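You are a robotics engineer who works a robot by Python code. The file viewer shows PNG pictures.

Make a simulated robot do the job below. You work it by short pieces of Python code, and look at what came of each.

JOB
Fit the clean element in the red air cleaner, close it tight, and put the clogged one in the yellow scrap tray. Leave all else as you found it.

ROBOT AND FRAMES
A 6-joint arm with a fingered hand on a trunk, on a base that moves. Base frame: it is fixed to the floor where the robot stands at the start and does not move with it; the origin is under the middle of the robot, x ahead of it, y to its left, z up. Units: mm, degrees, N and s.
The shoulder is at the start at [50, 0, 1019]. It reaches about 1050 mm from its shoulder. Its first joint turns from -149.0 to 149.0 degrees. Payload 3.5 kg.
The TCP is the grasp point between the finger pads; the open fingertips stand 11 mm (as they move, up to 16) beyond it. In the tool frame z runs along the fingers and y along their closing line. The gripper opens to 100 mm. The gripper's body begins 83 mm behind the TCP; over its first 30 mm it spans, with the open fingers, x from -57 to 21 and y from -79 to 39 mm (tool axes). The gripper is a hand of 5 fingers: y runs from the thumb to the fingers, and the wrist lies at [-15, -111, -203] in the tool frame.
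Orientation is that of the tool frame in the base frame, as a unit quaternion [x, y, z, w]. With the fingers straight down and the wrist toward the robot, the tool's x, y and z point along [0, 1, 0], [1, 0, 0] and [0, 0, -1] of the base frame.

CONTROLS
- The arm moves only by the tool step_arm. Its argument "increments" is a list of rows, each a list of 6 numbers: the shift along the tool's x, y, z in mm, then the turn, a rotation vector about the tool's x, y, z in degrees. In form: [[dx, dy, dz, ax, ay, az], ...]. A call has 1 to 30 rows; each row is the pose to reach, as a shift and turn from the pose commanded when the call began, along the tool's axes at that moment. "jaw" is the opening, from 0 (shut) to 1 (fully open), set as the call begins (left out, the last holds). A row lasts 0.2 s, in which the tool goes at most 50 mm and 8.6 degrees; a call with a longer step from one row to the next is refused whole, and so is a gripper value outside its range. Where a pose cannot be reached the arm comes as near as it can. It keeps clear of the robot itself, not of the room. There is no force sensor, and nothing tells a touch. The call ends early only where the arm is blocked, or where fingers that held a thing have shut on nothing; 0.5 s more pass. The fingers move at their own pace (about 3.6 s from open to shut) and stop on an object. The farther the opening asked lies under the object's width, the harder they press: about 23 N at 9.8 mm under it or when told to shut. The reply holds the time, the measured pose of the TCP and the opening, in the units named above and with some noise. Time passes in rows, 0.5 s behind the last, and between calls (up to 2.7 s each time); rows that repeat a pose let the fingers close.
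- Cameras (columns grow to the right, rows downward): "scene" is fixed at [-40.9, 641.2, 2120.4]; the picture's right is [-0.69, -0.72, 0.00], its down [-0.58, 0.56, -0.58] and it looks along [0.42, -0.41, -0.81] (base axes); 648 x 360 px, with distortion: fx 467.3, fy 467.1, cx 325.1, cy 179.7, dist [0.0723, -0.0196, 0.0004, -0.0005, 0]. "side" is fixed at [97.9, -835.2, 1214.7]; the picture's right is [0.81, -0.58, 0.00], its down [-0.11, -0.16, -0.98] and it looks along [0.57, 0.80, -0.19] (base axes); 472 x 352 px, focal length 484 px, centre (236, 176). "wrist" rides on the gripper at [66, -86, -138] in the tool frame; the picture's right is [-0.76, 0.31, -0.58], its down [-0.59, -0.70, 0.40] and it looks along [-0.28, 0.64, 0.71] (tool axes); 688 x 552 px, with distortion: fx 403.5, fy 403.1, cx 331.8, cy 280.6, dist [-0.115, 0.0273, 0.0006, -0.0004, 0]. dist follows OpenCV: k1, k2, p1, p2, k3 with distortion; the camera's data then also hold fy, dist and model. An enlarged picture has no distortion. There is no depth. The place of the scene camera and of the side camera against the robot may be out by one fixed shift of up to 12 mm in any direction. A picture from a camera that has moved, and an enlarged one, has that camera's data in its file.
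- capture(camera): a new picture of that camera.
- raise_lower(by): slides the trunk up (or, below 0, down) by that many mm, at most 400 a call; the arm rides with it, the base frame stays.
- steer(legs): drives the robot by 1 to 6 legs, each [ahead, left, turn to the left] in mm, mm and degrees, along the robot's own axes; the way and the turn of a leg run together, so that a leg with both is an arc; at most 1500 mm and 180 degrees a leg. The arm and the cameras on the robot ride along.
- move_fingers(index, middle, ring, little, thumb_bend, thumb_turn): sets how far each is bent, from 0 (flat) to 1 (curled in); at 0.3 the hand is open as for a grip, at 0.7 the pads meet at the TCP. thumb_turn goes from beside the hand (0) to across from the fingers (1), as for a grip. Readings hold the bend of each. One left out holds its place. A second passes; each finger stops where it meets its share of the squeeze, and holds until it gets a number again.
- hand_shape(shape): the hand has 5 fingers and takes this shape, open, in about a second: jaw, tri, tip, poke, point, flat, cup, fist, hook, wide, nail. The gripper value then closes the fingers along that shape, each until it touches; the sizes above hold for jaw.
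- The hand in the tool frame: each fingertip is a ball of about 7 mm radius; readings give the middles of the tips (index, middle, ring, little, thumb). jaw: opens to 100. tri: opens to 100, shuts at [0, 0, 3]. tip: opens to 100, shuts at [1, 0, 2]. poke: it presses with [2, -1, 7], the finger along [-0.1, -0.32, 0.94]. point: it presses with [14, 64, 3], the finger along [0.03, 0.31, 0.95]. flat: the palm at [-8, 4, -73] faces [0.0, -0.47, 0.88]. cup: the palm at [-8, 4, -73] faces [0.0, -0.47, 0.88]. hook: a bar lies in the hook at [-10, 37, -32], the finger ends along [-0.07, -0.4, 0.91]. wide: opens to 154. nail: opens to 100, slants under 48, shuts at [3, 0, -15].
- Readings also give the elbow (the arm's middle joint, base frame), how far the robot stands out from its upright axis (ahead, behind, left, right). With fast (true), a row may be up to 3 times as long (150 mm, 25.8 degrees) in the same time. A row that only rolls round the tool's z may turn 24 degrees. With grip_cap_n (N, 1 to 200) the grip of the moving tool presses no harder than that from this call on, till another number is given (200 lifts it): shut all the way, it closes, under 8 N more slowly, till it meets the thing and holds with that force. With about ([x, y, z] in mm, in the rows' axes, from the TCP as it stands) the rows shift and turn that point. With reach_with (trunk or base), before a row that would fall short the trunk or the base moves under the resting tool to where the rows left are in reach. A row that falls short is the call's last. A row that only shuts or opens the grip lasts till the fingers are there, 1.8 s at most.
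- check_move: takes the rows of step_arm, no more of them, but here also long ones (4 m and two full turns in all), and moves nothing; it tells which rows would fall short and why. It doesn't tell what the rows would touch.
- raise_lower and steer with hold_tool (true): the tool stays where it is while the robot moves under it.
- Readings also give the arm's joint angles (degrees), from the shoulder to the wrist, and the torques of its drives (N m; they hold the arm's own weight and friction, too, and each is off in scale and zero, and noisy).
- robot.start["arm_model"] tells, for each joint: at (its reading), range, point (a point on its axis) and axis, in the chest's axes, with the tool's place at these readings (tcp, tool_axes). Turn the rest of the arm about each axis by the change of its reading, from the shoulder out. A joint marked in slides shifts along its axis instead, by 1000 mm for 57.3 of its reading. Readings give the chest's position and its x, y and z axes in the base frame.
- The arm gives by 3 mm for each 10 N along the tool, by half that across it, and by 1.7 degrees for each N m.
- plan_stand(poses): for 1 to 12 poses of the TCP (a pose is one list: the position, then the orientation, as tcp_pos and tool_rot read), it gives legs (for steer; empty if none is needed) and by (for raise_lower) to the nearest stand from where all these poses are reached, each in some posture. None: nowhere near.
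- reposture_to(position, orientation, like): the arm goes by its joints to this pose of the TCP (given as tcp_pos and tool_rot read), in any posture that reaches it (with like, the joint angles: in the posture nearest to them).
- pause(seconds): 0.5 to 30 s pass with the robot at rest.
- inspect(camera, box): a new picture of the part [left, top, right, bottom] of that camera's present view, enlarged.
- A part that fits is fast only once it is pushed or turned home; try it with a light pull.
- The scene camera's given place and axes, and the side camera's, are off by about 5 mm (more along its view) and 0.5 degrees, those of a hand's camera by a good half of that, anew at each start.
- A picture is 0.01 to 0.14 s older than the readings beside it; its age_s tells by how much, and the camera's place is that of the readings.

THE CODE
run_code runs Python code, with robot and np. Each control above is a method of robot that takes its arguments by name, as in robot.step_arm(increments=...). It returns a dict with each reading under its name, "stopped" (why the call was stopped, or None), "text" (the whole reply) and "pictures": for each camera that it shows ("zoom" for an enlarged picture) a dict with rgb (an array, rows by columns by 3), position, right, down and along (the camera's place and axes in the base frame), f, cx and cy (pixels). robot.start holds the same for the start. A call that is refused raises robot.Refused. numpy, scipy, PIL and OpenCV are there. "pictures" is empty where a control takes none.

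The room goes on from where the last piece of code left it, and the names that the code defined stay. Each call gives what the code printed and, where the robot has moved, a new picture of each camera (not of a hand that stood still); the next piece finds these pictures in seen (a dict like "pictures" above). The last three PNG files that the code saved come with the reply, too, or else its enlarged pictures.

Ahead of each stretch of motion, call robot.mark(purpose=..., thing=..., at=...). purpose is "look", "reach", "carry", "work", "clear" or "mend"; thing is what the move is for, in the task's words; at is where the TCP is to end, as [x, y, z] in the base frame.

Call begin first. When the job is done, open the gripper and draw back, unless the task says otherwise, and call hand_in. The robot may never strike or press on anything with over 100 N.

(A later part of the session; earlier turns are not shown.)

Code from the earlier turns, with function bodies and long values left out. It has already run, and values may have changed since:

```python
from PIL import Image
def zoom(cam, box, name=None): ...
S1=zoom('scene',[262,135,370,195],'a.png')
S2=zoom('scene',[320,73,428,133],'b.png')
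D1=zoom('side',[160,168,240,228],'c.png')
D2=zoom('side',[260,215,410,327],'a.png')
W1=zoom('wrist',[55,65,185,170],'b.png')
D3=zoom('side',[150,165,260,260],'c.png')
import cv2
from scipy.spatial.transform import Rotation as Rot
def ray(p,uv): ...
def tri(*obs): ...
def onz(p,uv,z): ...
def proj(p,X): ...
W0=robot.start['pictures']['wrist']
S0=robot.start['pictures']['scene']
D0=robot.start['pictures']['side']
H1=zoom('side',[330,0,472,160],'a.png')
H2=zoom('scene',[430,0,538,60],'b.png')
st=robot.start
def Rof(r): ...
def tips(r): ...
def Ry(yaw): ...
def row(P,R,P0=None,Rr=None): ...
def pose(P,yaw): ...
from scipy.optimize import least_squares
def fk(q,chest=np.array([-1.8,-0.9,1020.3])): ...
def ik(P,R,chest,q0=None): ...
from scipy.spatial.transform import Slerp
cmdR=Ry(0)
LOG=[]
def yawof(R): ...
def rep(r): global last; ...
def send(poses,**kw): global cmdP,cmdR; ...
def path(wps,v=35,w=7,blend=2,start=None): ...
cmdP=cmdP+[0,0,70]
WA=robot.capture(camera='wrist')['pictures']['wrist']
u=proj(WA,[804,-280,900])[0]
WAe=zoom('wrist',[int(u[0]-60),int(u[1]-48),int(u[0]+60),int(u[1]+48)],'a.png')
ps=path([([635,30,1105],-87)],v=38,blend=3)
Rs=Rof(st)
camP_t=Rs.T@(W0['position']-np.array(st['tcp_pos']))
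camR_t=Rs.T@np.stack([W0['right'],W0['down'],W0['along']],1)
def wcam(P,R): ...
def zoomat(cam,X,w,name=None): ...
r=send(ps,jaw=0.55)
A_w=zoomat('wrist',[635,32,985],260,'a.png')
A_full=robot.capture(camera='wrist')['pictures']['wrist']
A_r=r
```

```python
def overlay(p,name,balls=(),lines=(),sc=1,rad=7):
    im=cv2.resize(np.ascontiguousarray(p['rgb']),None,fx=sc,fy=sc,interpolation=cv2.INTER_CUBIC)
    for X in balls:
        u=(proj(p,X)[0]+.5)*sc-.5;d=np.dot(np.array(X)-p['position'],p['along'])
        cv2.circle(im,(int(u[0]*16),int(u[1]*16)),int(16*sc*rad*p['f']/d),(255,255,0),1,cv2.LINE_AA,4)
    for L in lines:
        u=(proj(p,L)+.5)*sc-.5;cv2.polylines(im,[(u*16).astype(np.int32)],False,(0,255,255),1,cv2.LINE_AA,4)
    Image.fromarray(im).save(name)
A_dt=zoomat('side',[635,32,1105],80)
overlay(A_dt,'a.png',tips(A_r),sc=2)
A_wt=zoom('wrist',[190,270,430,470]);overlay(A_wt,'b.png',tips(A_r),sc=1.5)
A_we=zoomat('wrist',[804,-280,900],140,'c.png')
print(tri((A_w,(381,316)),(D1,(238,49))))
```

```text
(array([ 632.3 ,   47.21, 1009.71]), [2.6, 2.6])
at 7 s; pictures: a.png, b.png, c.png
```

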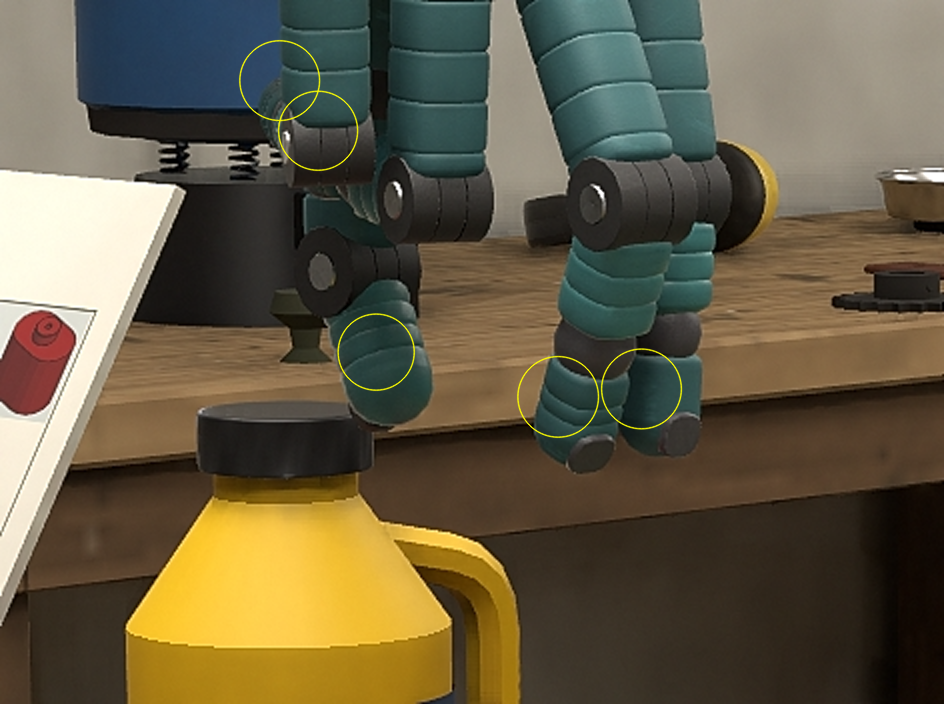

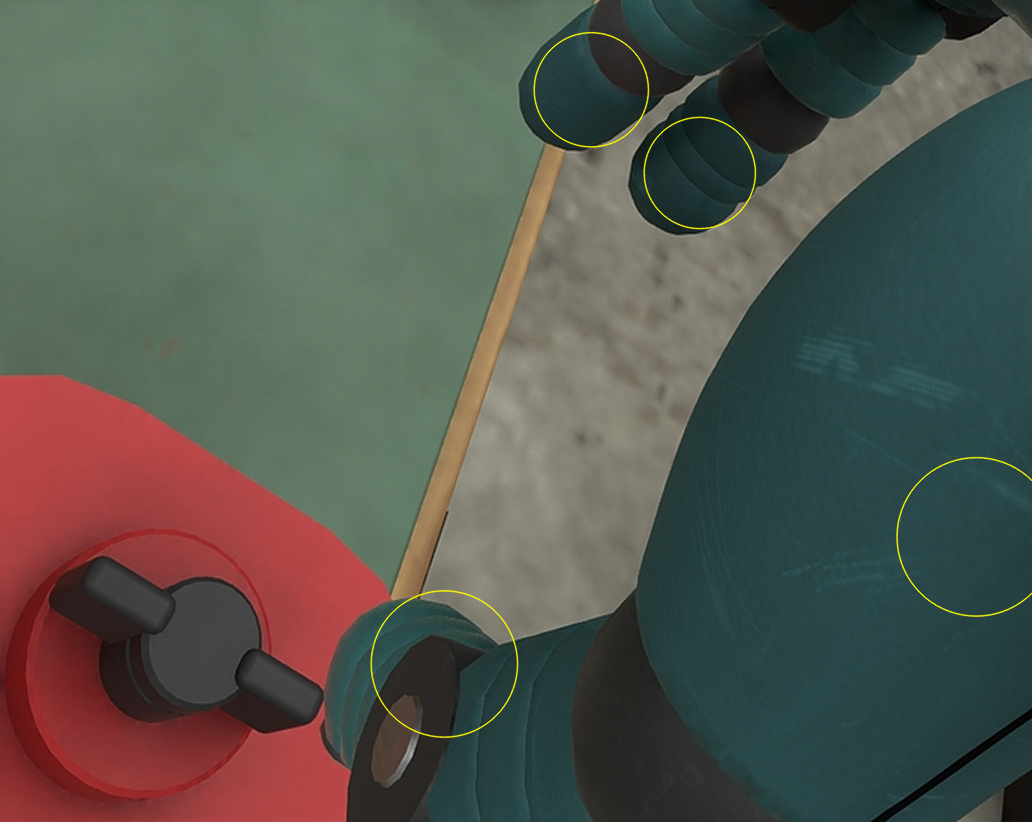

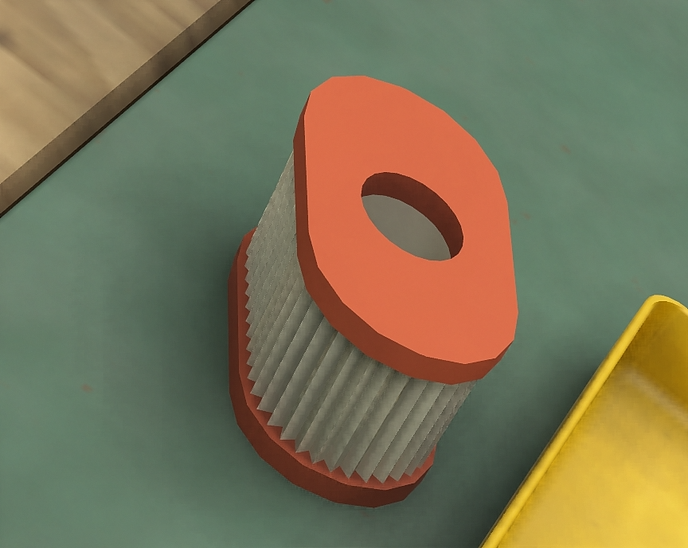

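```python
def kind(p):
    if np.allclose(p['position'],S0['position'],atol=.5): return 0
    if np.allclose(p['position'],D0['position'],atol=.5): return 1
    return 2
CAL=np.zeros((3,6))
def cor(p,cal=None,extra=None):
    c=(CAL if cal is None else cal)[kind(p)]
    if extra is not None: c=c+extra
    A=np.stack([p['right'],p['down'],p['along']],1);q=dict(p)
    q['position']=np.array(p['position'])+A@c[:3];B=A@Rot.from_rotvec(np.radians(c[3:])).as_matrix()
    q['right'],q['down'],q['along']=B.T;return q
PT={'nut':[(S1,(323,77),1.5),(D1,(238,49),1.5),(A_w,(381,316),1.5)],
'c1':[(S1,(357,349),3),(D3,(76,249),2),(A_full,(217,545),2)],
'c2':[(S1,(481,240),3),(D3,(164,293),2)],
'c3':[(D3,(362,244),2),(A_w,(138,127),3)],
'c4':[(S1,(175,204),3),(A_full,(55,461),2)],
'hole':[(S2,(183,86),1.5),(D2,(352,72),1),(W1,(377,221),2),(WAe,(359,228),2),(A_we,(412,216),2)],
'm1':[(S0,(440,81),1.5),(W0,(259,387),2),(WA,(235,400),2),(A_full,(378,129),2)],
'm2':[(S0,(379,49),1.5),(W0,(315,218),2),(WA,(293,238),2),(A_full,(250,24),2)]}
t0=tips(st);tA=tips(A_r)
CP=[(H1,t0[4],(229,299),5),(H1,t0[0],(369,273),5),(H2,t0[4],(326,280),4),(H2,t0[0],(144,182),4),
(A_dt,tA[4],(195,193),4),(A_dt,tA[1],(287,213.5),3),(A_dt,tA[0],(330,209),3)]
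CPW=[(A_wt,tA[0],(384.5,62),5),(A_wt,tA[1],(457,118.5),5),(A_wt,tA[4],(270,457),15)]
def ba():
    global CAL,PX
    names=list(PT);X0=[tri(*[(cor(o[0]),o[1]) for o in PT[n]])[0] for n in names]
    views=sorted({tuple(o[0]['position']) for n in names for o in PT[n] if kind(o[0])==2})
    def f(x,verb=False):
        cal=x[:18].reshape(3,6);V=x[18:18+6*len(views)].reshape(-1,6);X=x[18+6*len(views):].reshape(-1,3)
        res=[cal[0]/[9,9,12,.5,.5,.5],cal[1]/[9,9,12,.5,.5,.5],cal[2]/[2.5,2.5,4,.3,.3,.3],(V/[.7,.7,.7,.1,.1,.1]).ravel()]
        for n,Xi in zip(names,X):
            for p,uv,s in PT[n]:
                e=(proj(cor(p,cal,V[views.index(tuple(p['position']))] if kind(p)==2 else None),Xi)[0]-uv)/s;res.append(e)
                if verb and np.abs(e).max()>1.5: print(' big',n,kind(p),uv,e)
        for p,Xi,uv,s in CP+CPW:
            e=(proj(cor(p,cal),Xi)[0]-uv)/s;res.append(e)
            if verb and np.abs(e).max()>1.5: print(' bigcp',kind(p),uv,e)
        return np.concatenate(res)
    s=least_squares(f,np.r_[CAL.ravel(),np.zeros(6*len(views)),np.ravel(X0)],loss='soft_l1');f(s.x,True)
    sd=np.sqrt(np.diag(np.linalg.inv(s.jac.T@s.jac)))
    CAL=s.x[:18].reshape(3,6);PX=dict(zip(names,s.x[18+6*len(views):].reshape(-1,3)))
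    print('cost',s.cost);print(CAL);print(sd[12:18])
    for n,e in zip(names,sd[18+6*len(views):].reshape(-1,3)): print(n,PX[n],e)
ba()
zt=PX['nut'][2]
a=onz(cor(A_w),(315,271),zt+1.5);b=onz(cor(A_w),(453,355),zt+1.5);print(a,b,np.linalg.norm(a-b),np.degrees(np.arctan2(*(a-b)[[1,0]])))
```

```text
cost 6.746773746261925
[[ -6.79   5.47 -11.14  -0.45  -0.11   0.36]
 [ -1.59   3.73   0.94   0.51  -0.11   0.13]
 [  1.81  -0.66   2.98  -0.01   0.02   0.2 ]]
[1.02 1.02 2.11 0.21 0.21 0.24]
nut [ 630.69   47.07 1015.46] [1.04 1.37 0.91]
c1 [558.05  93.07 891.5 ] [1.68 2.06 1.5 ]
c2 [562.25  -4.32 890.34] [1.83 2.15 1.51]
c3 [700.7    0.87 891.81] [1.46 1.64 1.71]
c4 [696.92  98.02 891.06] [2.06 2.03 4.03]
hole [ 798.04 -283.32  931.63] [0.99 1.28 1.9 ]
m1 [ 625.45 -600.89  872.94] [2.66 3.14 5.28]
m2 [ 913.72 -563.01  873.21] [4.01 3.19 4.69]
[ 649.6    47.7  1016.96] [ 610.96   46.42 1016.96] 38.661065224673784 1.8964377784706237
at 7 s; pictures: none, as the robot has not moved
```

```python
def bias(n=8):
    return np.mean([b for b in BIAS[-n:]],0)
BIAS=[np.zeros(3),np.array([1,-.6,-.8]),np.array([1.9,1.4,.8])]
cmdP=cmdP+np.mean(BIAS,0);BIAS=[]
def go(wps,**kw):
    pk={k:kw.pop(k) for k in ('v','w','blend') if k in kw}
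    r=send(path(wps,**pk),**kw);BIAS.append(np.array(r['tcp_pos'])-cmdP);return r
r=go([([630.7,47.1,1042],-88)],v=22,jaw=0.45);B_r=r
B_w=zoomat('wrist',[631,47,1010],220,'a.png');B_full=robot.capture(camera='wrist')['pictures']['wrist']
B_d=zoomat('side',[631,47,1025],80)
def circ(C,r,n=48): a=np.linspace(0,2*np.pi,n+1);return np.array(C)+r*np.stack([np.cos(a),np.sin(a),0*a],1)
overlay(cor(B_w),'a.png',tips(r)[[0,1,4]],[circ(PX['nut'],7.5)],sc=1.5)
overlay(cor(B_d),'b.png',tips(r)[[0,1,4]],[circ(PX['nut'],7.5),circ(PX['nut']-[0,0,17],19)],sc=2)
```

```text
t 8.8 stop None tcp [632.2, 48.2, 1043.0] cmd [ 630.7   47.1 1042. ] yaw -87.8 zax [0.11 0.  ] open 44.4 bend [0.52, 0.52, 0.94, 0.96, 0.52, 1.0]
   tips [[8.1, 28.6, 3.9], [-9.2, 28.7, 3.9], [-24.4, -17.2, -41.0], [-33.6, -15.8, -48.8], [-0.2, -31.0, 3.2]] 
   q [-15.6, 105.0, 0.0, 7.2, -38.6, -109.9, 91.4] tq [0.29, 16.96, 0.02, 7.29, -0.75, 0.15, 0.03] chest [-1.1, 0.6, 1088.2]
at 9 s; pictures: scene, wrist, side, a.png, b.png
```

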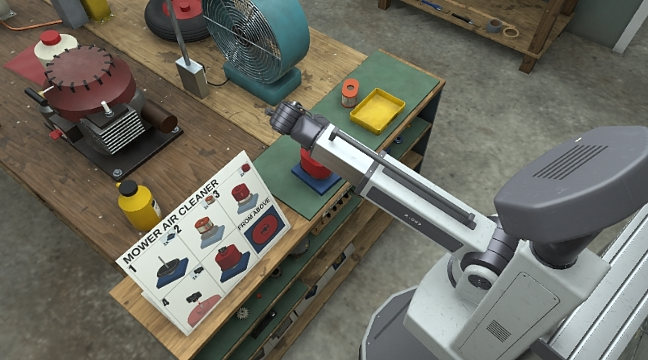

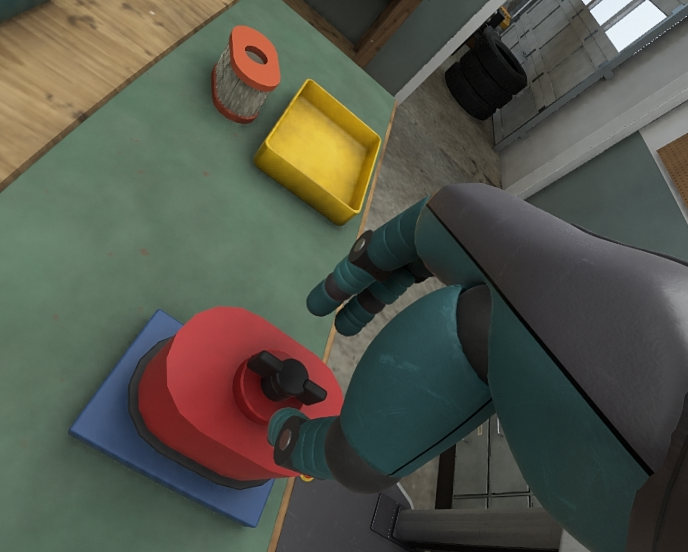

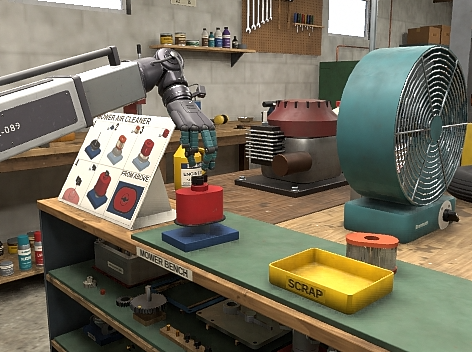

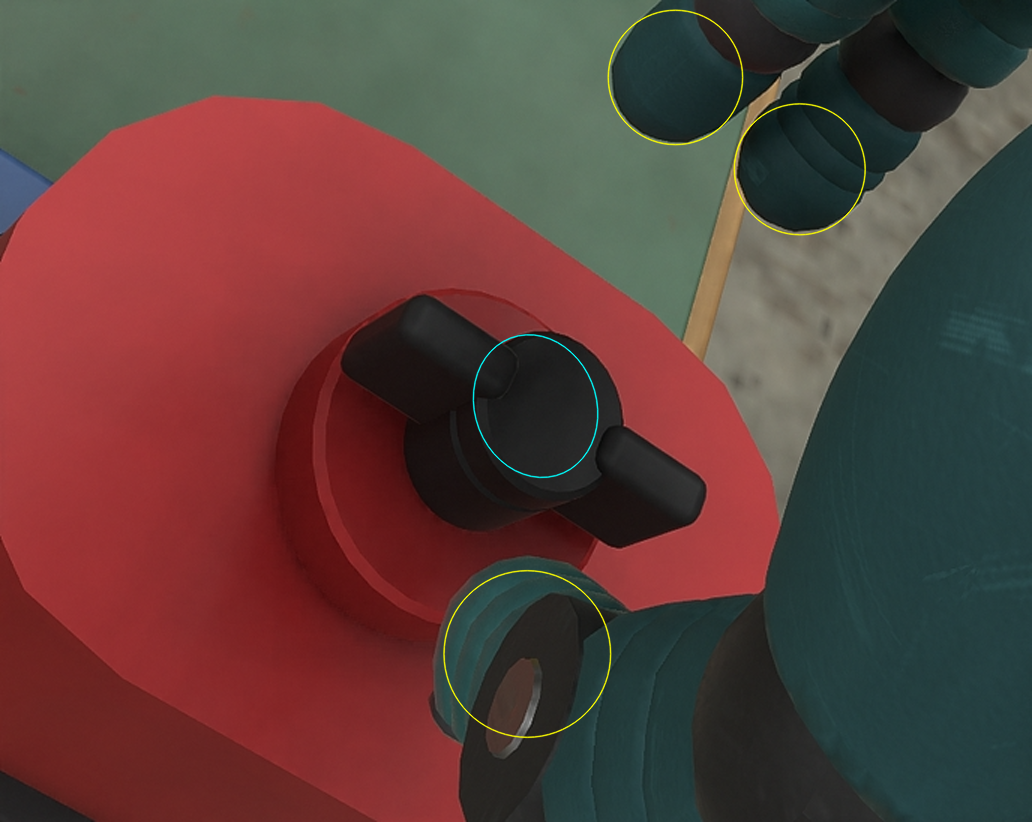

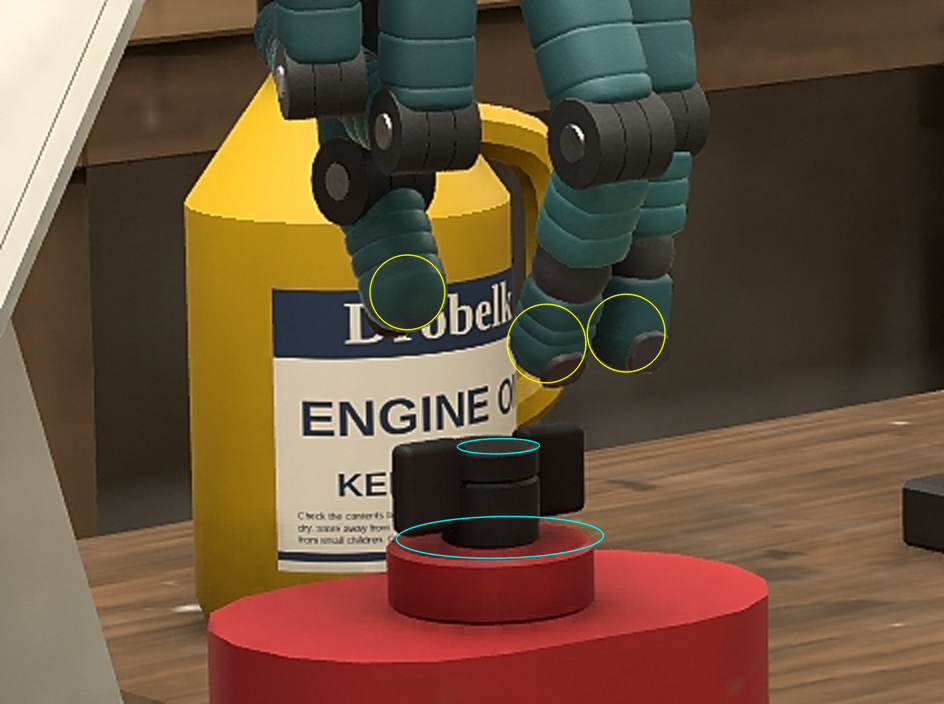

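```python
tB=tips(B_r)
PT['nut']=[(S1,(323,77),1.5),(D1,(237,49),2),(A_w,(381,316),1.5),(B_w,(366,276),1.5),(B_d,(245,223),1.5)]
PT['c1'].append((B_full,(256,526),1.5));PT['c3'].append((B_full,(160,310),1.5));PT['c4'].append((B_full,(70,431),1.5))
PT['hole'].append((B_full,(255.5,55),1));PT['m1'].append((B_full,(393,97),2))
CP+=[(B_d,tB[4],(202,147),4),(B_d,tB[1],(273,171.5),2),(B_d,tB[0],(314,167),2)]
CPW+=[(B_w,tB[0],(451,51),3),(B_w,tB[1],(534,111.5),3)]
ba()
```

```text
cost 9.950639864391913
[[ -6.46   5.5  -11.76  -0.47  -0.12   0.31]
 [ -1.59   3.15   1.26   0.48  -0.12   0.27]
 [  1.46  -0.58   2.26   0.01   0.08   0.09]]
[0.78 0.78 1.71 0.2  0.2  0.2 ]
nut [ 629.56   47.56 1015.68] [0.72 0.94 0.59]
c1 [557.81  93.39 891.64] [1.26 1.54 1.31]
c2 [561.78  -3.95 890.6 ] [1.56 1.86 1.33]
c3 [699.58   1.3  891.8 ] [1.17 1.26 1.46]
c4 [695.96  99.4  891.55] [1.43 1.46 3.67]
hole [ 797.69 -283.    931.13] [0.88 1.12 1.63]
m1 [ 626.83 -602.25  870.35] [2.58 3.   4.95]
m2 [ 914.04 -563.03  872.76] [3.97 3.16 4.56]
at 9 s; pictures: none, as the robot has not moved
```

```python
cmdP=cmdP+[1.0,0.9,0.7];BIAS=[]
NX=np.array([629.6,47.6])
def at(z,xy=None): return np.r_[NX if xy is None else xy,z]
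def grip(j,n=1,**kw):
    r=send([(cmdP,cmdR)]*n,jaw=j,**kw);return r
r=go([(at(1012),-88)],v=15,blend=1,jaw=0.26)
r=grip(0,2)
def look(X,ww=220,wd=80,lines=(),balls=True):
    global Lw,Ld,Lfull
    Lfull=robot.capture(camera='wrist')['pictures']['wrist']
    Lw=zoomat('wrist',X,ww);Ld=zoomat('side',X,wd)
    b=tips(last)[[0,1,4]] if balls else ()
    overlay(cor(Lw),'a.png',b,lines,sc=1.5);overlay(cor(Ld),'b.png',b,lines,sc=2)
    return Lw,Ld
C_w,C_d=look(at(1010),balls=False);C_r=r
```

```text
t 10.0 stop None tcp [629.8, 47.1, 1012.9] cmd [ 629.6   47.6 1012. ] yaw -87.7 zax [0.11 0.  ] open 28.0 bend [0.61, 0.59, 0.94, 0.96, 0.59, 1.0]
   tips [[7.4, 19.4, 3.8], [-8.8, 22.2, 2.6], [-24.4, -17.2, -41.0], [-33.6, -15.8, -48.8], [0.7, -19.8, 2.2]] 
   q [-15.6, 102.2, 0.0, 6.7, -38.0, -107.7, 93.2] tq [-0.09, 17.72, 0.03, 6.34, -0.84, 0.0, -0.01] chest [-1.1, 0.6, 1088.2]
t 12.3 stop None tcp [629.3, 47.5, 1012.4] cmd [ 629.6   47.6 1012. ] yaw -87.8 zax [0. 0.] open 6.7 bend [0.69, 0.7, 1.0, 1.0, 0.64, 1.0]
   tips [[10.0, 7.9, 1.9], [-10.6, 8.3, 3.3], [-22.8, -18.7, -50.5], [-32.2, -17.8, -61.2], [1.3, -12.4, 1.1]] 
   q [-15.6, 102.2, 0.0, 6.7, -38.0, -107.8, 93.2] tq [-0.17, 18.11, 0.01, 8.66, -1.06, 0.6, 0.11] chest [-1.2, 0.7, 1088.2]
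at 12 s; pictures: scene, wrist, side, a.png, b.png
```

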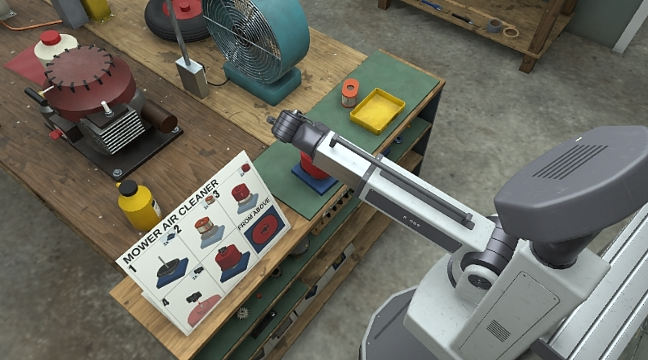

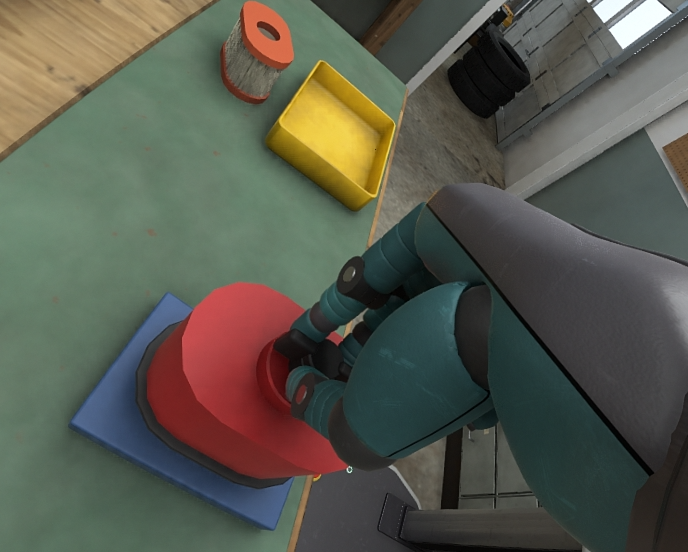

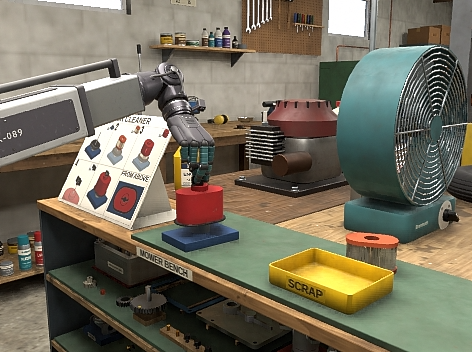

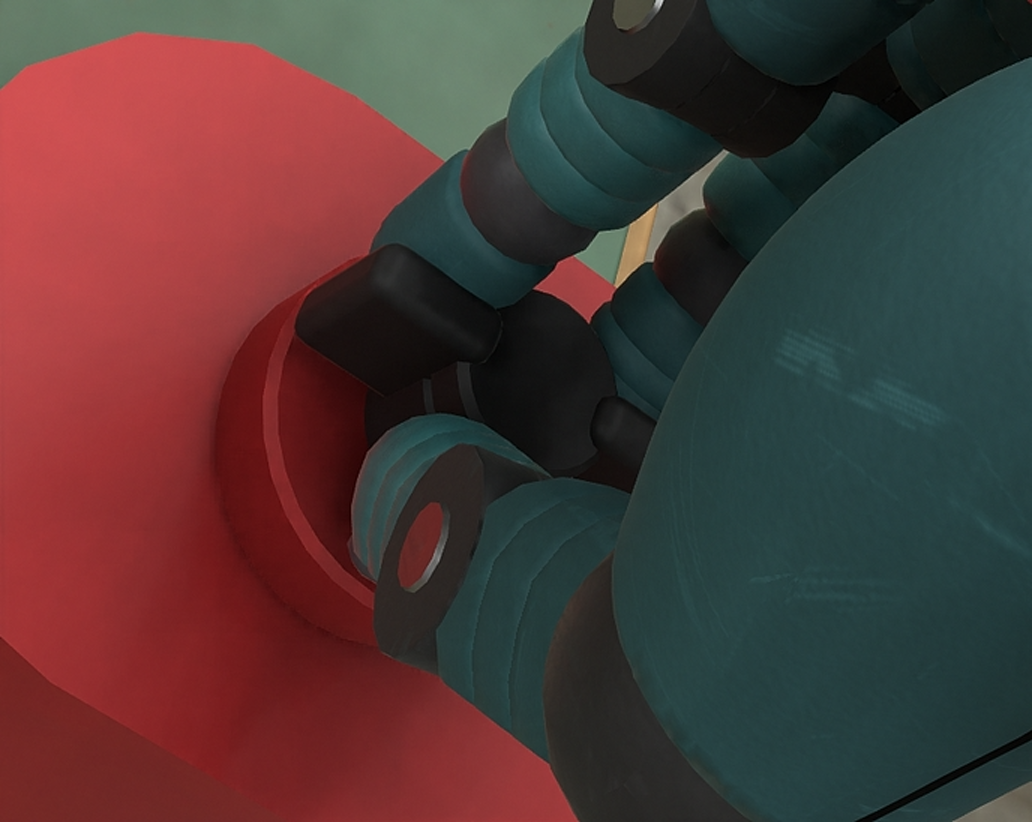

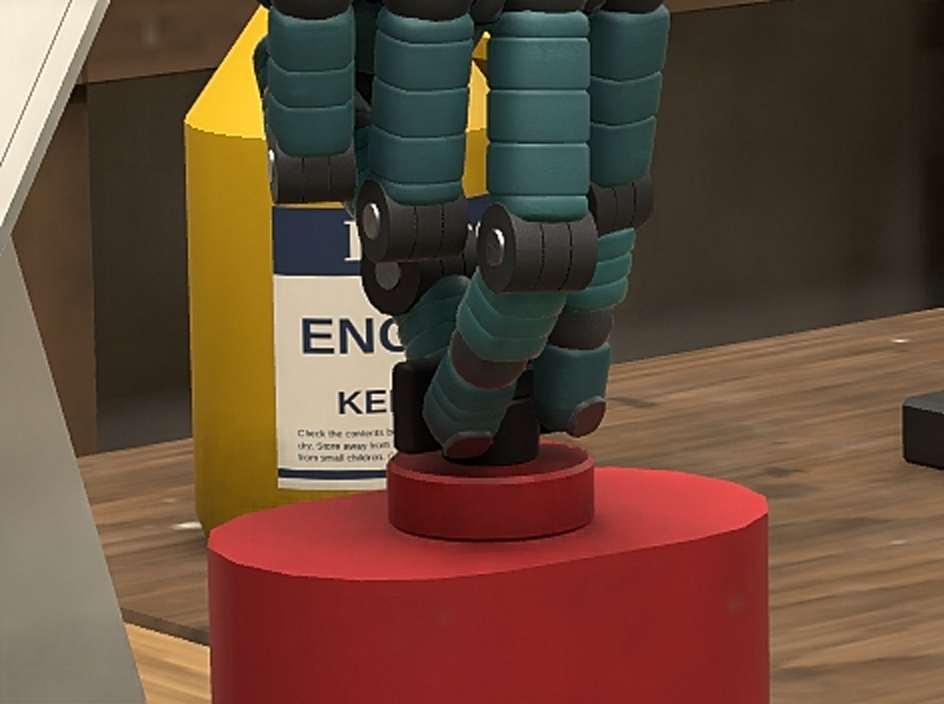

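```python
def roll(deg,step=15,dz=0,**kw):
    n=int(np.ceil(abs(deg)/step))+1;y0=yawof(cmdR)
    wts=np.ones(n);wts[0]=wts[-1]=.5;s=np.cumsum(wts)/wts.sum()
    poses=[(cmdP+[0,0,dz*k],Ry(y0+deg*k)) for k in s]
    global_rows=[[0,0,-dz*float(k),0,0,-deg*float(k)] for k in s]
    r=robot.step_arm(increments=global_rows,**kw)
    g=globals()
    if r['stopped']:
        print('STOPPED',r['text']);g['cmdP']=np.array(r['tcp_pos']);g['cmdR']=Rof(r)
    else: g['cmdP'],g['cmdR']=poses[-1]
    rep(r);return r
print(robot.check_move(increments=[[0,0,0,0,0,-a] for a in range(15,196,15)])['text'])
robot.mark(purpose='work',thing='wing nut of the air cleaner',at=at(1012).tolist())
r=roll(45,step=9)
look(at(1010),balls=False);
```

```text
would fall short: row 11, 12, 13 (row 11: the arm would meet the robot's body; short by 0.0 mm and 14.0 degrees; the last pose is in reach with the trunk moved by 100.0 mm; with reach_with the robot looks for a place from which the rows are in reach)
fingertips at the last pose, as now bent (base frame): [[618.0, 52.0, 1010.0], [638.0, 59.0, 1009.0], [658.0, 36.0, 1063.0], [666.0, 39.0, 1073.0], [632.0, 35.0, 1011.0]]
t 14.0 stop None tcp [629.5, 47.6, 1012.4] cmd [ 629.6   47.6 1012. ] yaw -43.1 zax [-0.07 -0.41] open 7.9 bend [0.7, 0.69, 1.0, 1.0, 0.63, 1.0]
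   tips [[8.7, 6.2, 1.7], [-10.6, 8.3, 3.3], [-22.9, -19.2, -55.0], [-32.2, -17.1, -62.6], [-0.1, -13.8, 2.2]] 
   q [-13.0, 104.0, 0.0, 2.2, -30.5, -82.4, 54.2] tq [1.27, 16.12, -0.08, 8.62, -1.17, 0.97, 0.06] chest [-1.3, 0.9, 1088.2]
at 14 s; pictures: scene, wrist, side, a.png, b.png
```

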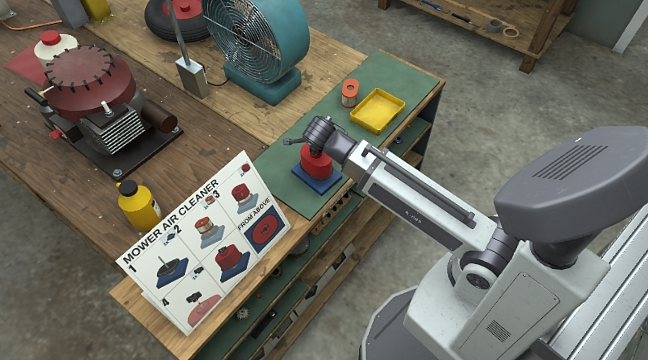

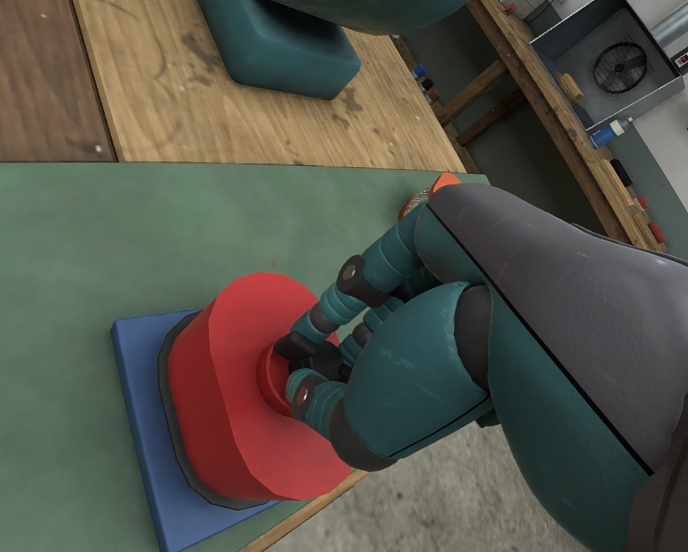

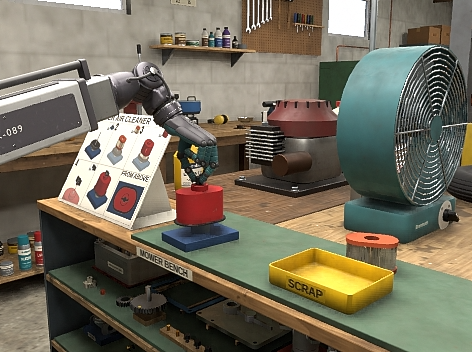

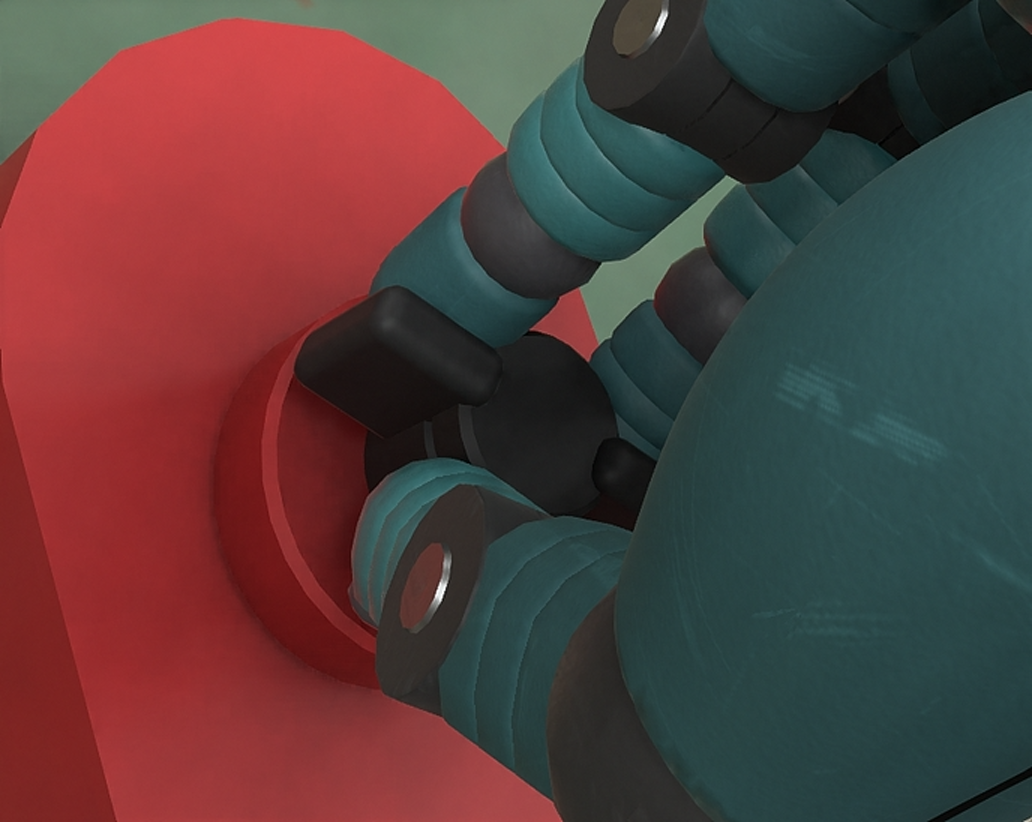

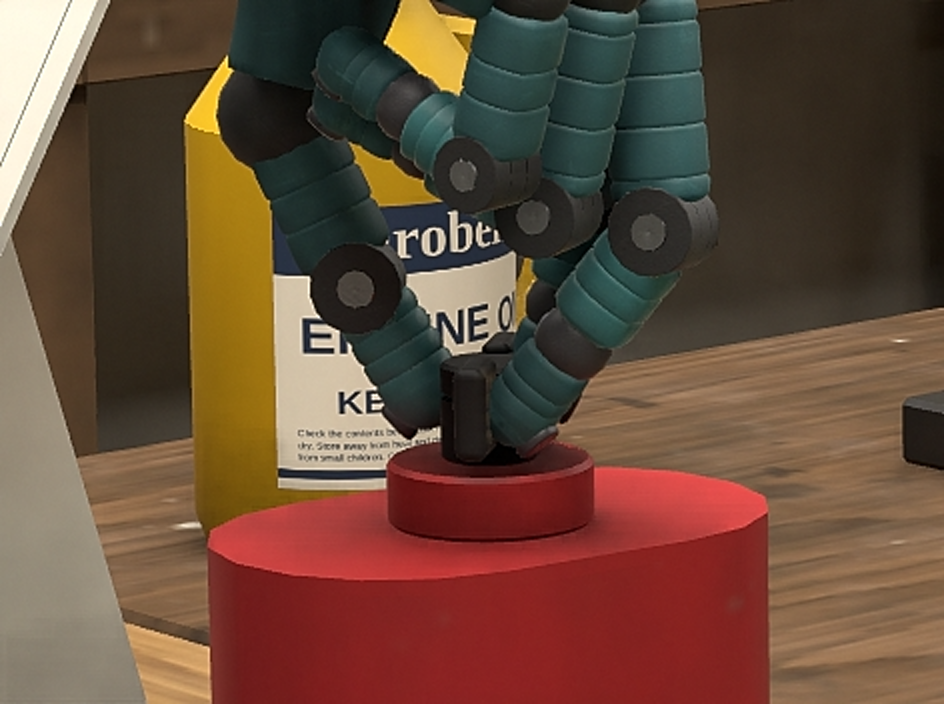

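```python
ch=np.array(last['chest position'])
# emulate other stands by shifting the target instead
for dx,dz in [(0,0),(30,60),(30,100),(30,120)]:
    P=at(1012)+[dx,0,-dz]
    for sgn in (1,-1):
        ys=[-43]+list(range(0,sgn*135,sgn*5))
        r=robot.check_move(increments=[row(P,Ry(y)) for y in ys]);t=r['text'].split('\n')[0]
        import re
        m=re.match(r'would fall short: row ([\d, ]+) \((.*)',t)
        if m:
            bad=[ys[int(k)-1] for k in m.group(1).split(',')];print(dx,dz,bad,m.group(2)[:60],ik(P,Ry(bad[0]),ch))
        else: print(dx,dz,t)
```

```text
0 0 [70, 75, 80, 85, 90, 95, 100, 105, 110, 115, 120, 125, 130] row 16: the arm would meet the robot's body; short by 0.0 mm [  6.52 102.79  -0.     5.37  35.89 -92.25 -71.66]
0 0 [-110, -115, -120, -125, -130] row 24: joint 5 at its end (1 is at the shoulder); short by  [ -14.48  101.52   -0.      8.96  -34.74 -119.51  111.82]
30 60 [75, 80, 85, 90, 95, 100, 105, 110, 115, 120, 125, 130] row 17: the arm would meet the robot's body; short by 0.0 mm [  6.25  96.38   0.     7.04  36.54 -89.83 -79.21]
30 60 [-120, -125, -130] row 26: joint 5 at its end (1 is at the shoulder); short by  [ -12.96   95.73   -0.     11.05  -30.27 -119.14  123.5 ]
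30 100 [85, 90, 95, 100, 105, 110, 115, 120, 125, 130] row 19: the arm would meet the robot's body; short by 0.0 mm [  6.12  92.5    0.     7.98  37.08 -92.63 -89.42]
30 100 [-125, -130] row 27: joint 5 at its end (1 is at the shoulder); short by  [ -12.45   92.3     0.     11.34  -27.51 -118.31  129.87]
30 120 every row is in reach
30 120 [-130] row 28: joint 5 at its end (1 is at the shoulder); short by  [ -11.9    90.6    -0.     11.73  -25.04 -118.76  135.26]
at 14 s; pictures: scene, wrist, side
```

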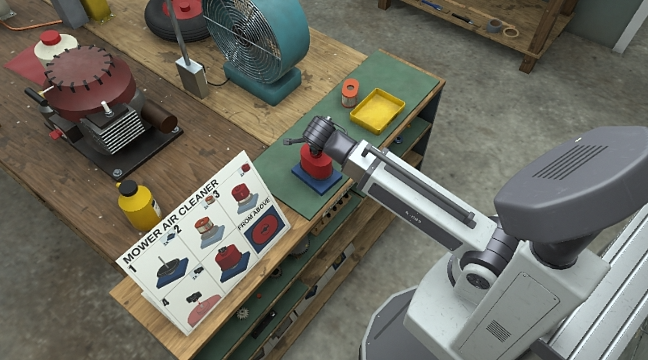

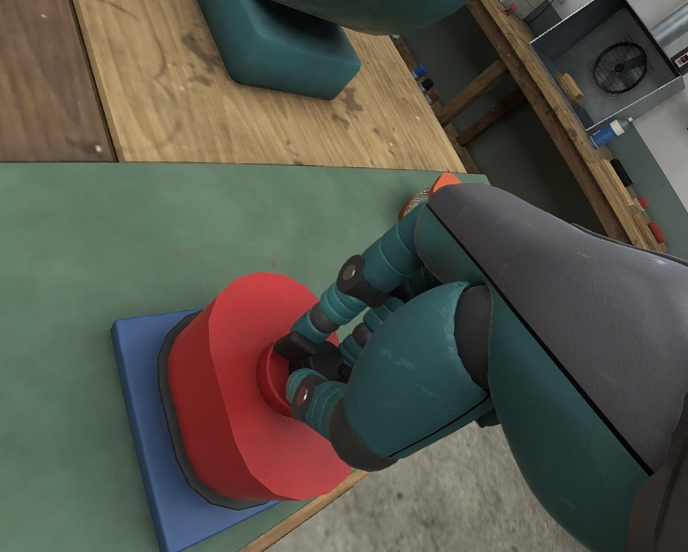

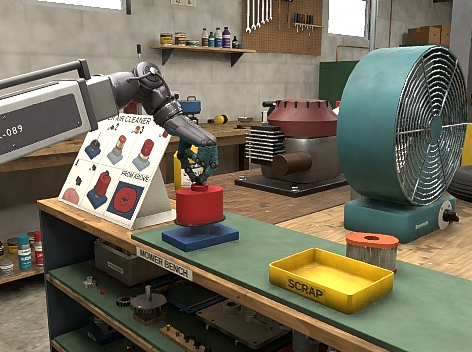

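```python
r=roll(107,step=15,dz=0.5)
E_w,E_d=look(at(1010),balls=False);E_r=r;E_full=Lfull
def sideN(): return zoom('side',[160,160,238,218])
def strip(ps,name='c.png',X=None,hw=60,hh=50,sc=4):
    out=[]
    for p in ps:
        u=proj(cor(p),at(1008) if X is None else X)[0];k=p['f']/2837
        M=np.array([[k/sc,0,u[0]-hw*k],[0,k/sc,u[1]-hh*k]])
        im=cv2.warpAffine(p['rgb'],M,(2*hw*sc,2*hh*sc),flags=cv2.INTER_CUBIC|cv2.WARP_INVERSE_MAP)
        out.append((255*(im/255.)**.6).astype(np.uint8))
    Image.fromarray(np.hstack(out)).save(name)
strip([D1,E_d])
```

```text
t 16.2 stop None tcp [628.8, 48.1, 1012.3] cmd [ 629.6   47.6 1012.5] yaw 63.4 zax [-0.03 -0.11] open 8.3 bend [0.7, 0.68, 1.0, 1.0, 0.63, 1.0]
   tips [[7.5, 7.0, 1.6], [-9.4, 10.2, 3.4], [-22.9, -19.2, -55.0], [-32.2, -17.1, -62.6], [1.6, -13.5, 2.6]] 
   q [6.2, 103.0, 0.0, 4.6, 34.3, -88.7, -66.1] tq [1.24, 17.66, -0.07, 12.56, 0.53, 1.74, -0.24] chest [-1.8, 1.7, 1088.4]
at 16 s; pictures: scene, wrist, side, a.png, b.png, c.png
```

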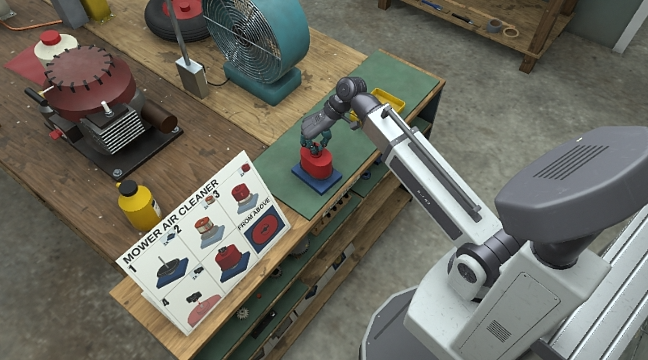

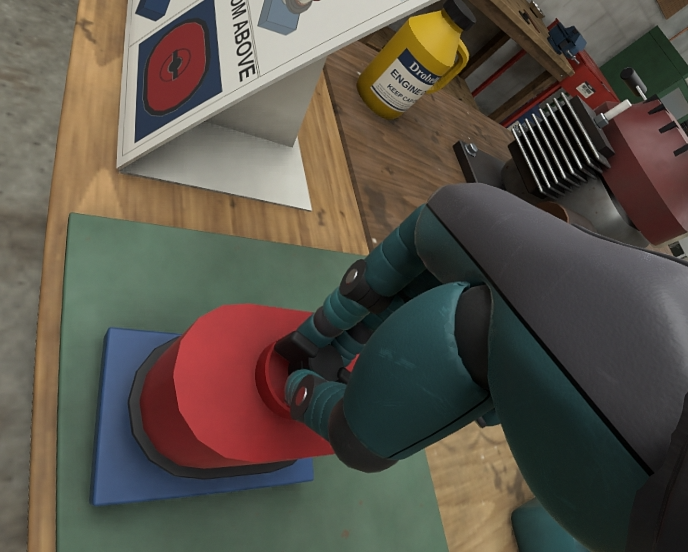

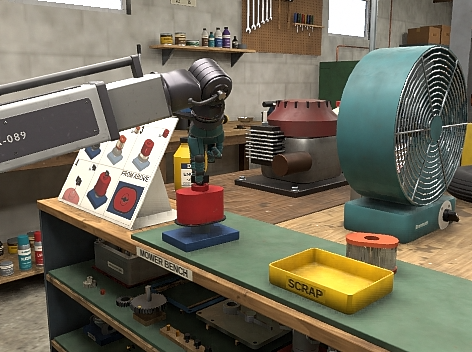

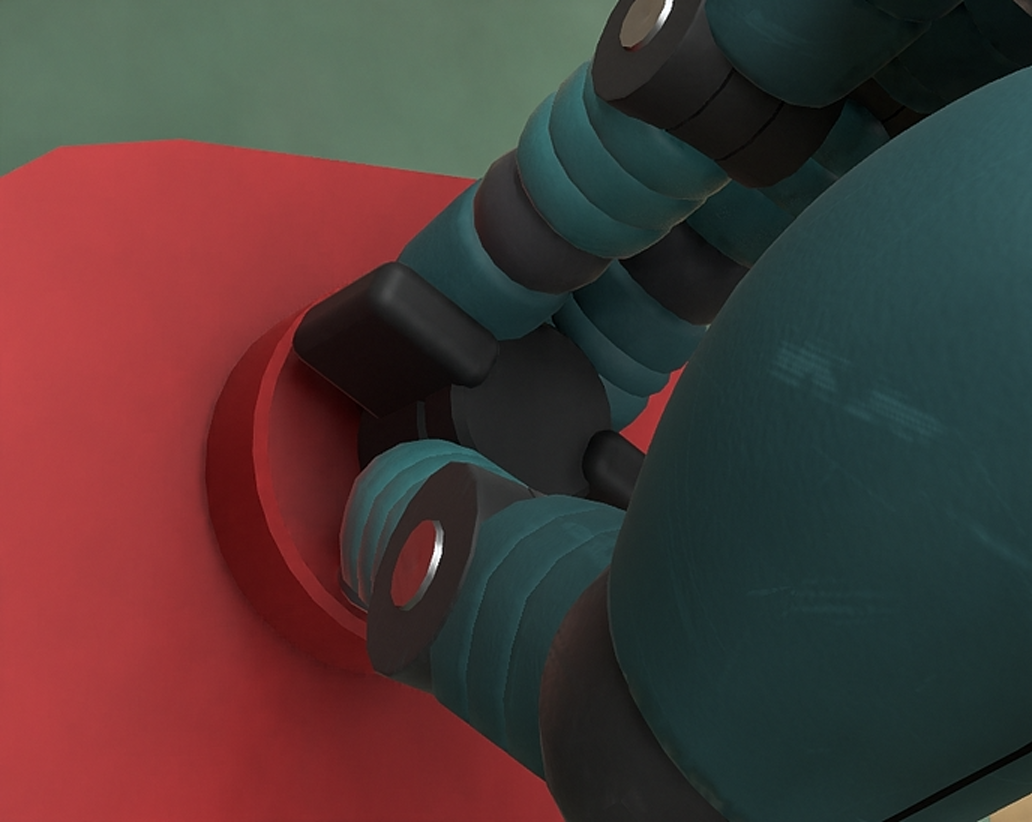

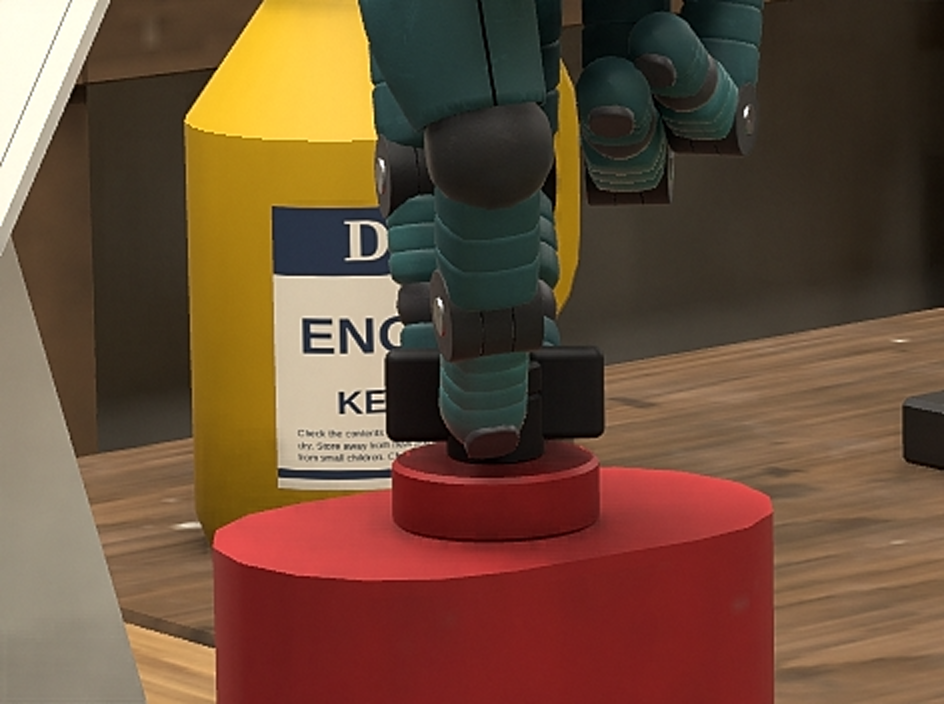

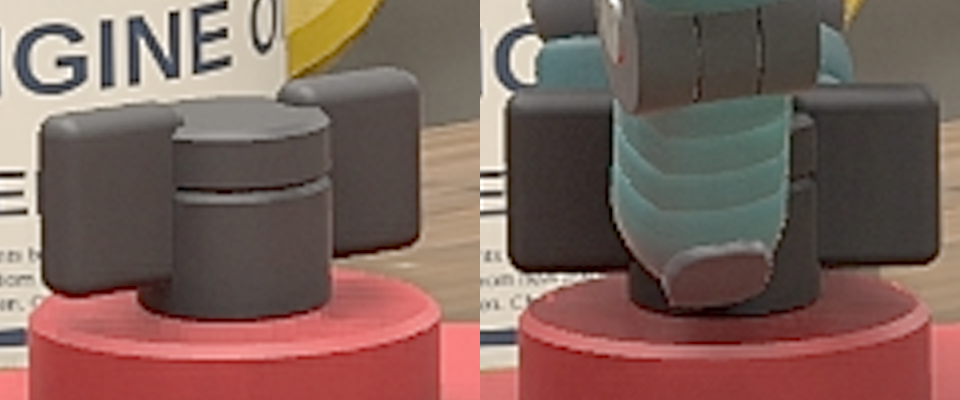

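```python
def cmpbase():
    a=zoom('side',[150,165,260,260]);b=zoom('scene',[262,135,370,195])
    for p,q,n in((D3,a,'a.png'),(S1,b,'b.png')):
        g0=cv2.cvtColor(p['rgb'],cv2.COLOR_RGB2GRAY);g1=cv2.cvtColor(q['rgb'],cv2.COLOR_RGB2GRAY)
        d=np.clip(128+2*(q['rgb'].astype(int)-p['rgb']),0,255).astype(np.uint8)
        Image.fromarray(np.hstack([q['rgb'],d])).save(n)
    def sh(p,q,uv,h=14,m=14):
        u,v=uv;H,W=p['rgb'].shape[:2]
        P=cv2.copyMakeBorder(p['rgb'],40,40,40,40,cv2.BORDER_REPLICATE);Q=cv2.copyMakeBorder(q['rgb'],40,40,40,40,cv2.BORDER_REPLICATE);u+=40;v+=40
        t=cv2.resize(P[v-h:v+h,u-h:u+h],None,fx=4,fy=4);s=cv2.resize(Q[v-h-m:v+h+m,u-h-m:u+h+m],None,fx=4,fy=4)
        R=cv2.matchTemplate(s,t,cv2.TM_CCOEFF_NORMED);_,mx,_,l=cv2.minMaxLoc(R);return np.array(l)/4-m,round(mx,2)
    for uv in [(76,262),(164,305),(361,258)]: print('side',uv,sh(D3,a,uv,20,14))
    for uv in [(177,210),(480,248)]:
        d,mx=sh(S1,b,uv,20,14);print('scene',uv,d,mx,onz(cor(b),np.array(uv)+d,885)-onz(cor(S1),uv,885))
cmpbase()
```

```text
side (76, 262) (array([1.75, 0.  ]), 1.0)
side (164, 305) (array([2., 0.]), 0.99)
side (361, 258) (array([1.75, 0.  ]), 1.0)
scene (177, 210) [-0.25 -1.25] 1.0 [ 0.74 -0.47  0.  ]
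scene (480, 248) [-0.25 -1.75] 1.0 [ 0.92 -0.74  0.  ]
at 16 s; pictures: a.png, b.png
```

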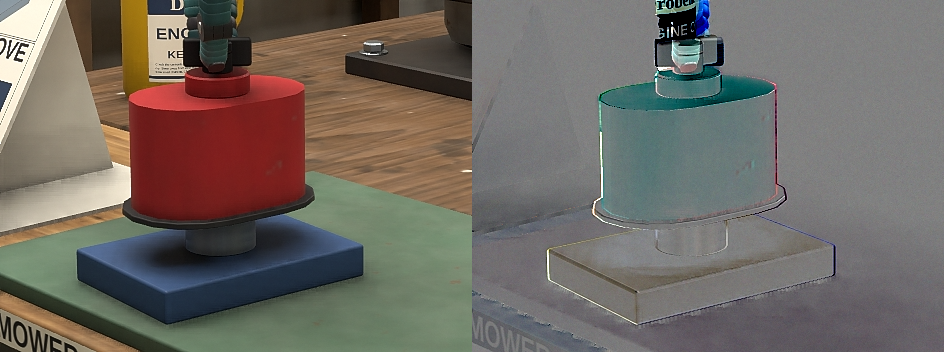

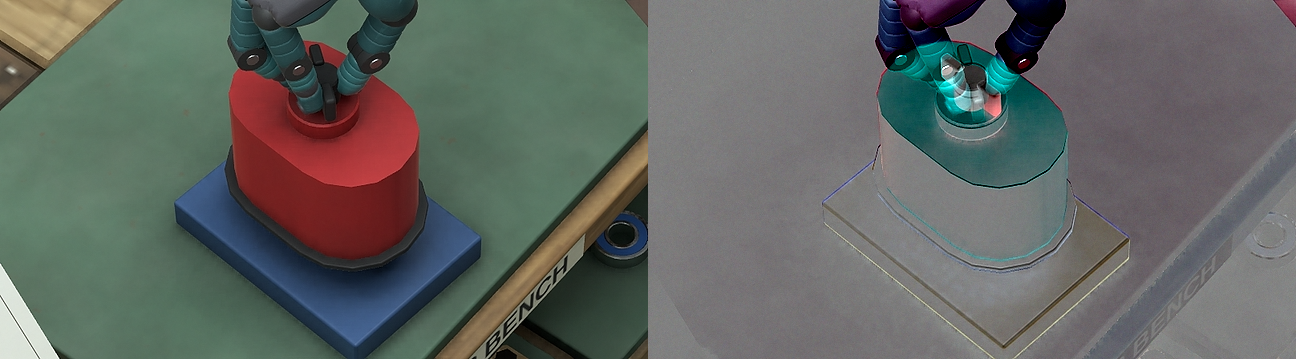

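```python
NX=NX+[0.8,-0.6]
r=grip(0.5,1)
r=robot.steer(legs=[[-30,0,0]],hold_tool=True);rep(r)
r=robot.raise_lower(by=110,hold_tool=True);rep(r);print(r['text'])
F_w,F_d=look(at(1010),lines=[circ(at(1016.1),8.4)]);F_r=r
```

```text
t 18.0 stop None tcp [629.3, 46.9, 1013.4] cmd [ 629.6   47.6 1012.5] yaw 63.4 zax [-0.14 -0.09] open 50.8 bend [0.5, 0.5, 0.94, 0.96, 0.5, 1.0]
   tips [[7.8, 31.7, 3.7], [-7.7, 31.6, 3.5], [-24.1, -17.6, -40.9], [-33.1, -15.6, -50.1], [-0.6, -32.6, 3.0]] 
   q [6.3, 103.0, 0.0, 4.7, 34.4, -88.8, -66.1] tq [-0.05, 16.8, 0.04, 6.46, 0.65, 0.39, 0.0] chest [-1.0, 0.6, 1088.6]
t 19.3 stop None tcp [629.6, 46.8, 1013.2] cmd [ 629.6   47.6 1012.5] yaw 63.4 zax [-0.11  0.03] open 51.3 bend [0.5, 0.5, 0.94, 0.96, 0.5, 1.0]
   tips [[7.8, 31.7, 3.7], [-7.7, 31.6, 3.5], [-24.1, -17.6, -40.9], [-33.1, -15.9, -49.4], [-0.6, -32.6, 3.0]] 
   q [6.0, 102.4, 0.0, 6.4, 34.3, -88.1, -66.2] tq [-0.08, 17.4, 0.04, 5.71, 0.66, 0.35, -0.01] chest [-29.7, 0.8, 1088.0]
t 21.6 stop None tcp [629.7, 46.7, 1012.9] cmd [ 629.6   47.6 1012.5] yaw 63.4 zax [-0.11  0.03] open 51.3 bend [0.5, 0.5, 0.94, 0.96, 0.5, 1.0]
   tips [[7.8, 31.7, 3.7], [-7.7, 31.6, 3.5], [-24.1, -17.6, -40.9], [-33.1, -15.9, -49.4], [-0.6, -32.6, 3.0]] 
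   q [6.0, 91.7, 0.0, 5.7, 35.0, -79.3, -72.3] tq [-0.2, 18.05, -0.04, 0.83, 0.62, 0.22, 0.03] chest [-31.1, 1.0, 1196.8]
t: 21.6
tcp_pos: [629.7, 46.7, 1012.9]
tool_rot: [0.23, 0.973, 0.0, -0.001]
opening: 51.3
shape: tri
bend: [0.5, 0.5, 0.94, 0.96, 0.5, 1.0]
fingertips: [[7.8, 31.7, 3.7], [-7.7, 31.6, 3.5], [-24.1, -17.6, -40.9], [-33.1, -15.9, -49.4], [-0.6, -32.6, 3.0]]
joint angles: [6.0, 91.7, 0.0, 5.7, 35.0, -79.3, -72.3]
joint torques: [-0.2, 18.05, -0.04, 0.83, 0.62, 0.22, 0.03]
elbow: [496.3, -46.9, 1210.2]
trunk travel left (down, up): [-694.0, 16.0]
robot x, y, heading: [-31.1, 1.7, 0.2]
stands out: [726.0, 328.0, 310.0, 310.0]
chest position: [-31.1, 1.0, 1196.8]
chest axes: [[1.0, 0.0, 0.0006], [0.0, 1.0, -0.0006], [-0.0006, 0.0006, 1.0]]
at 22 s; pictures: scene, wrist, side, a.png, b.png
```

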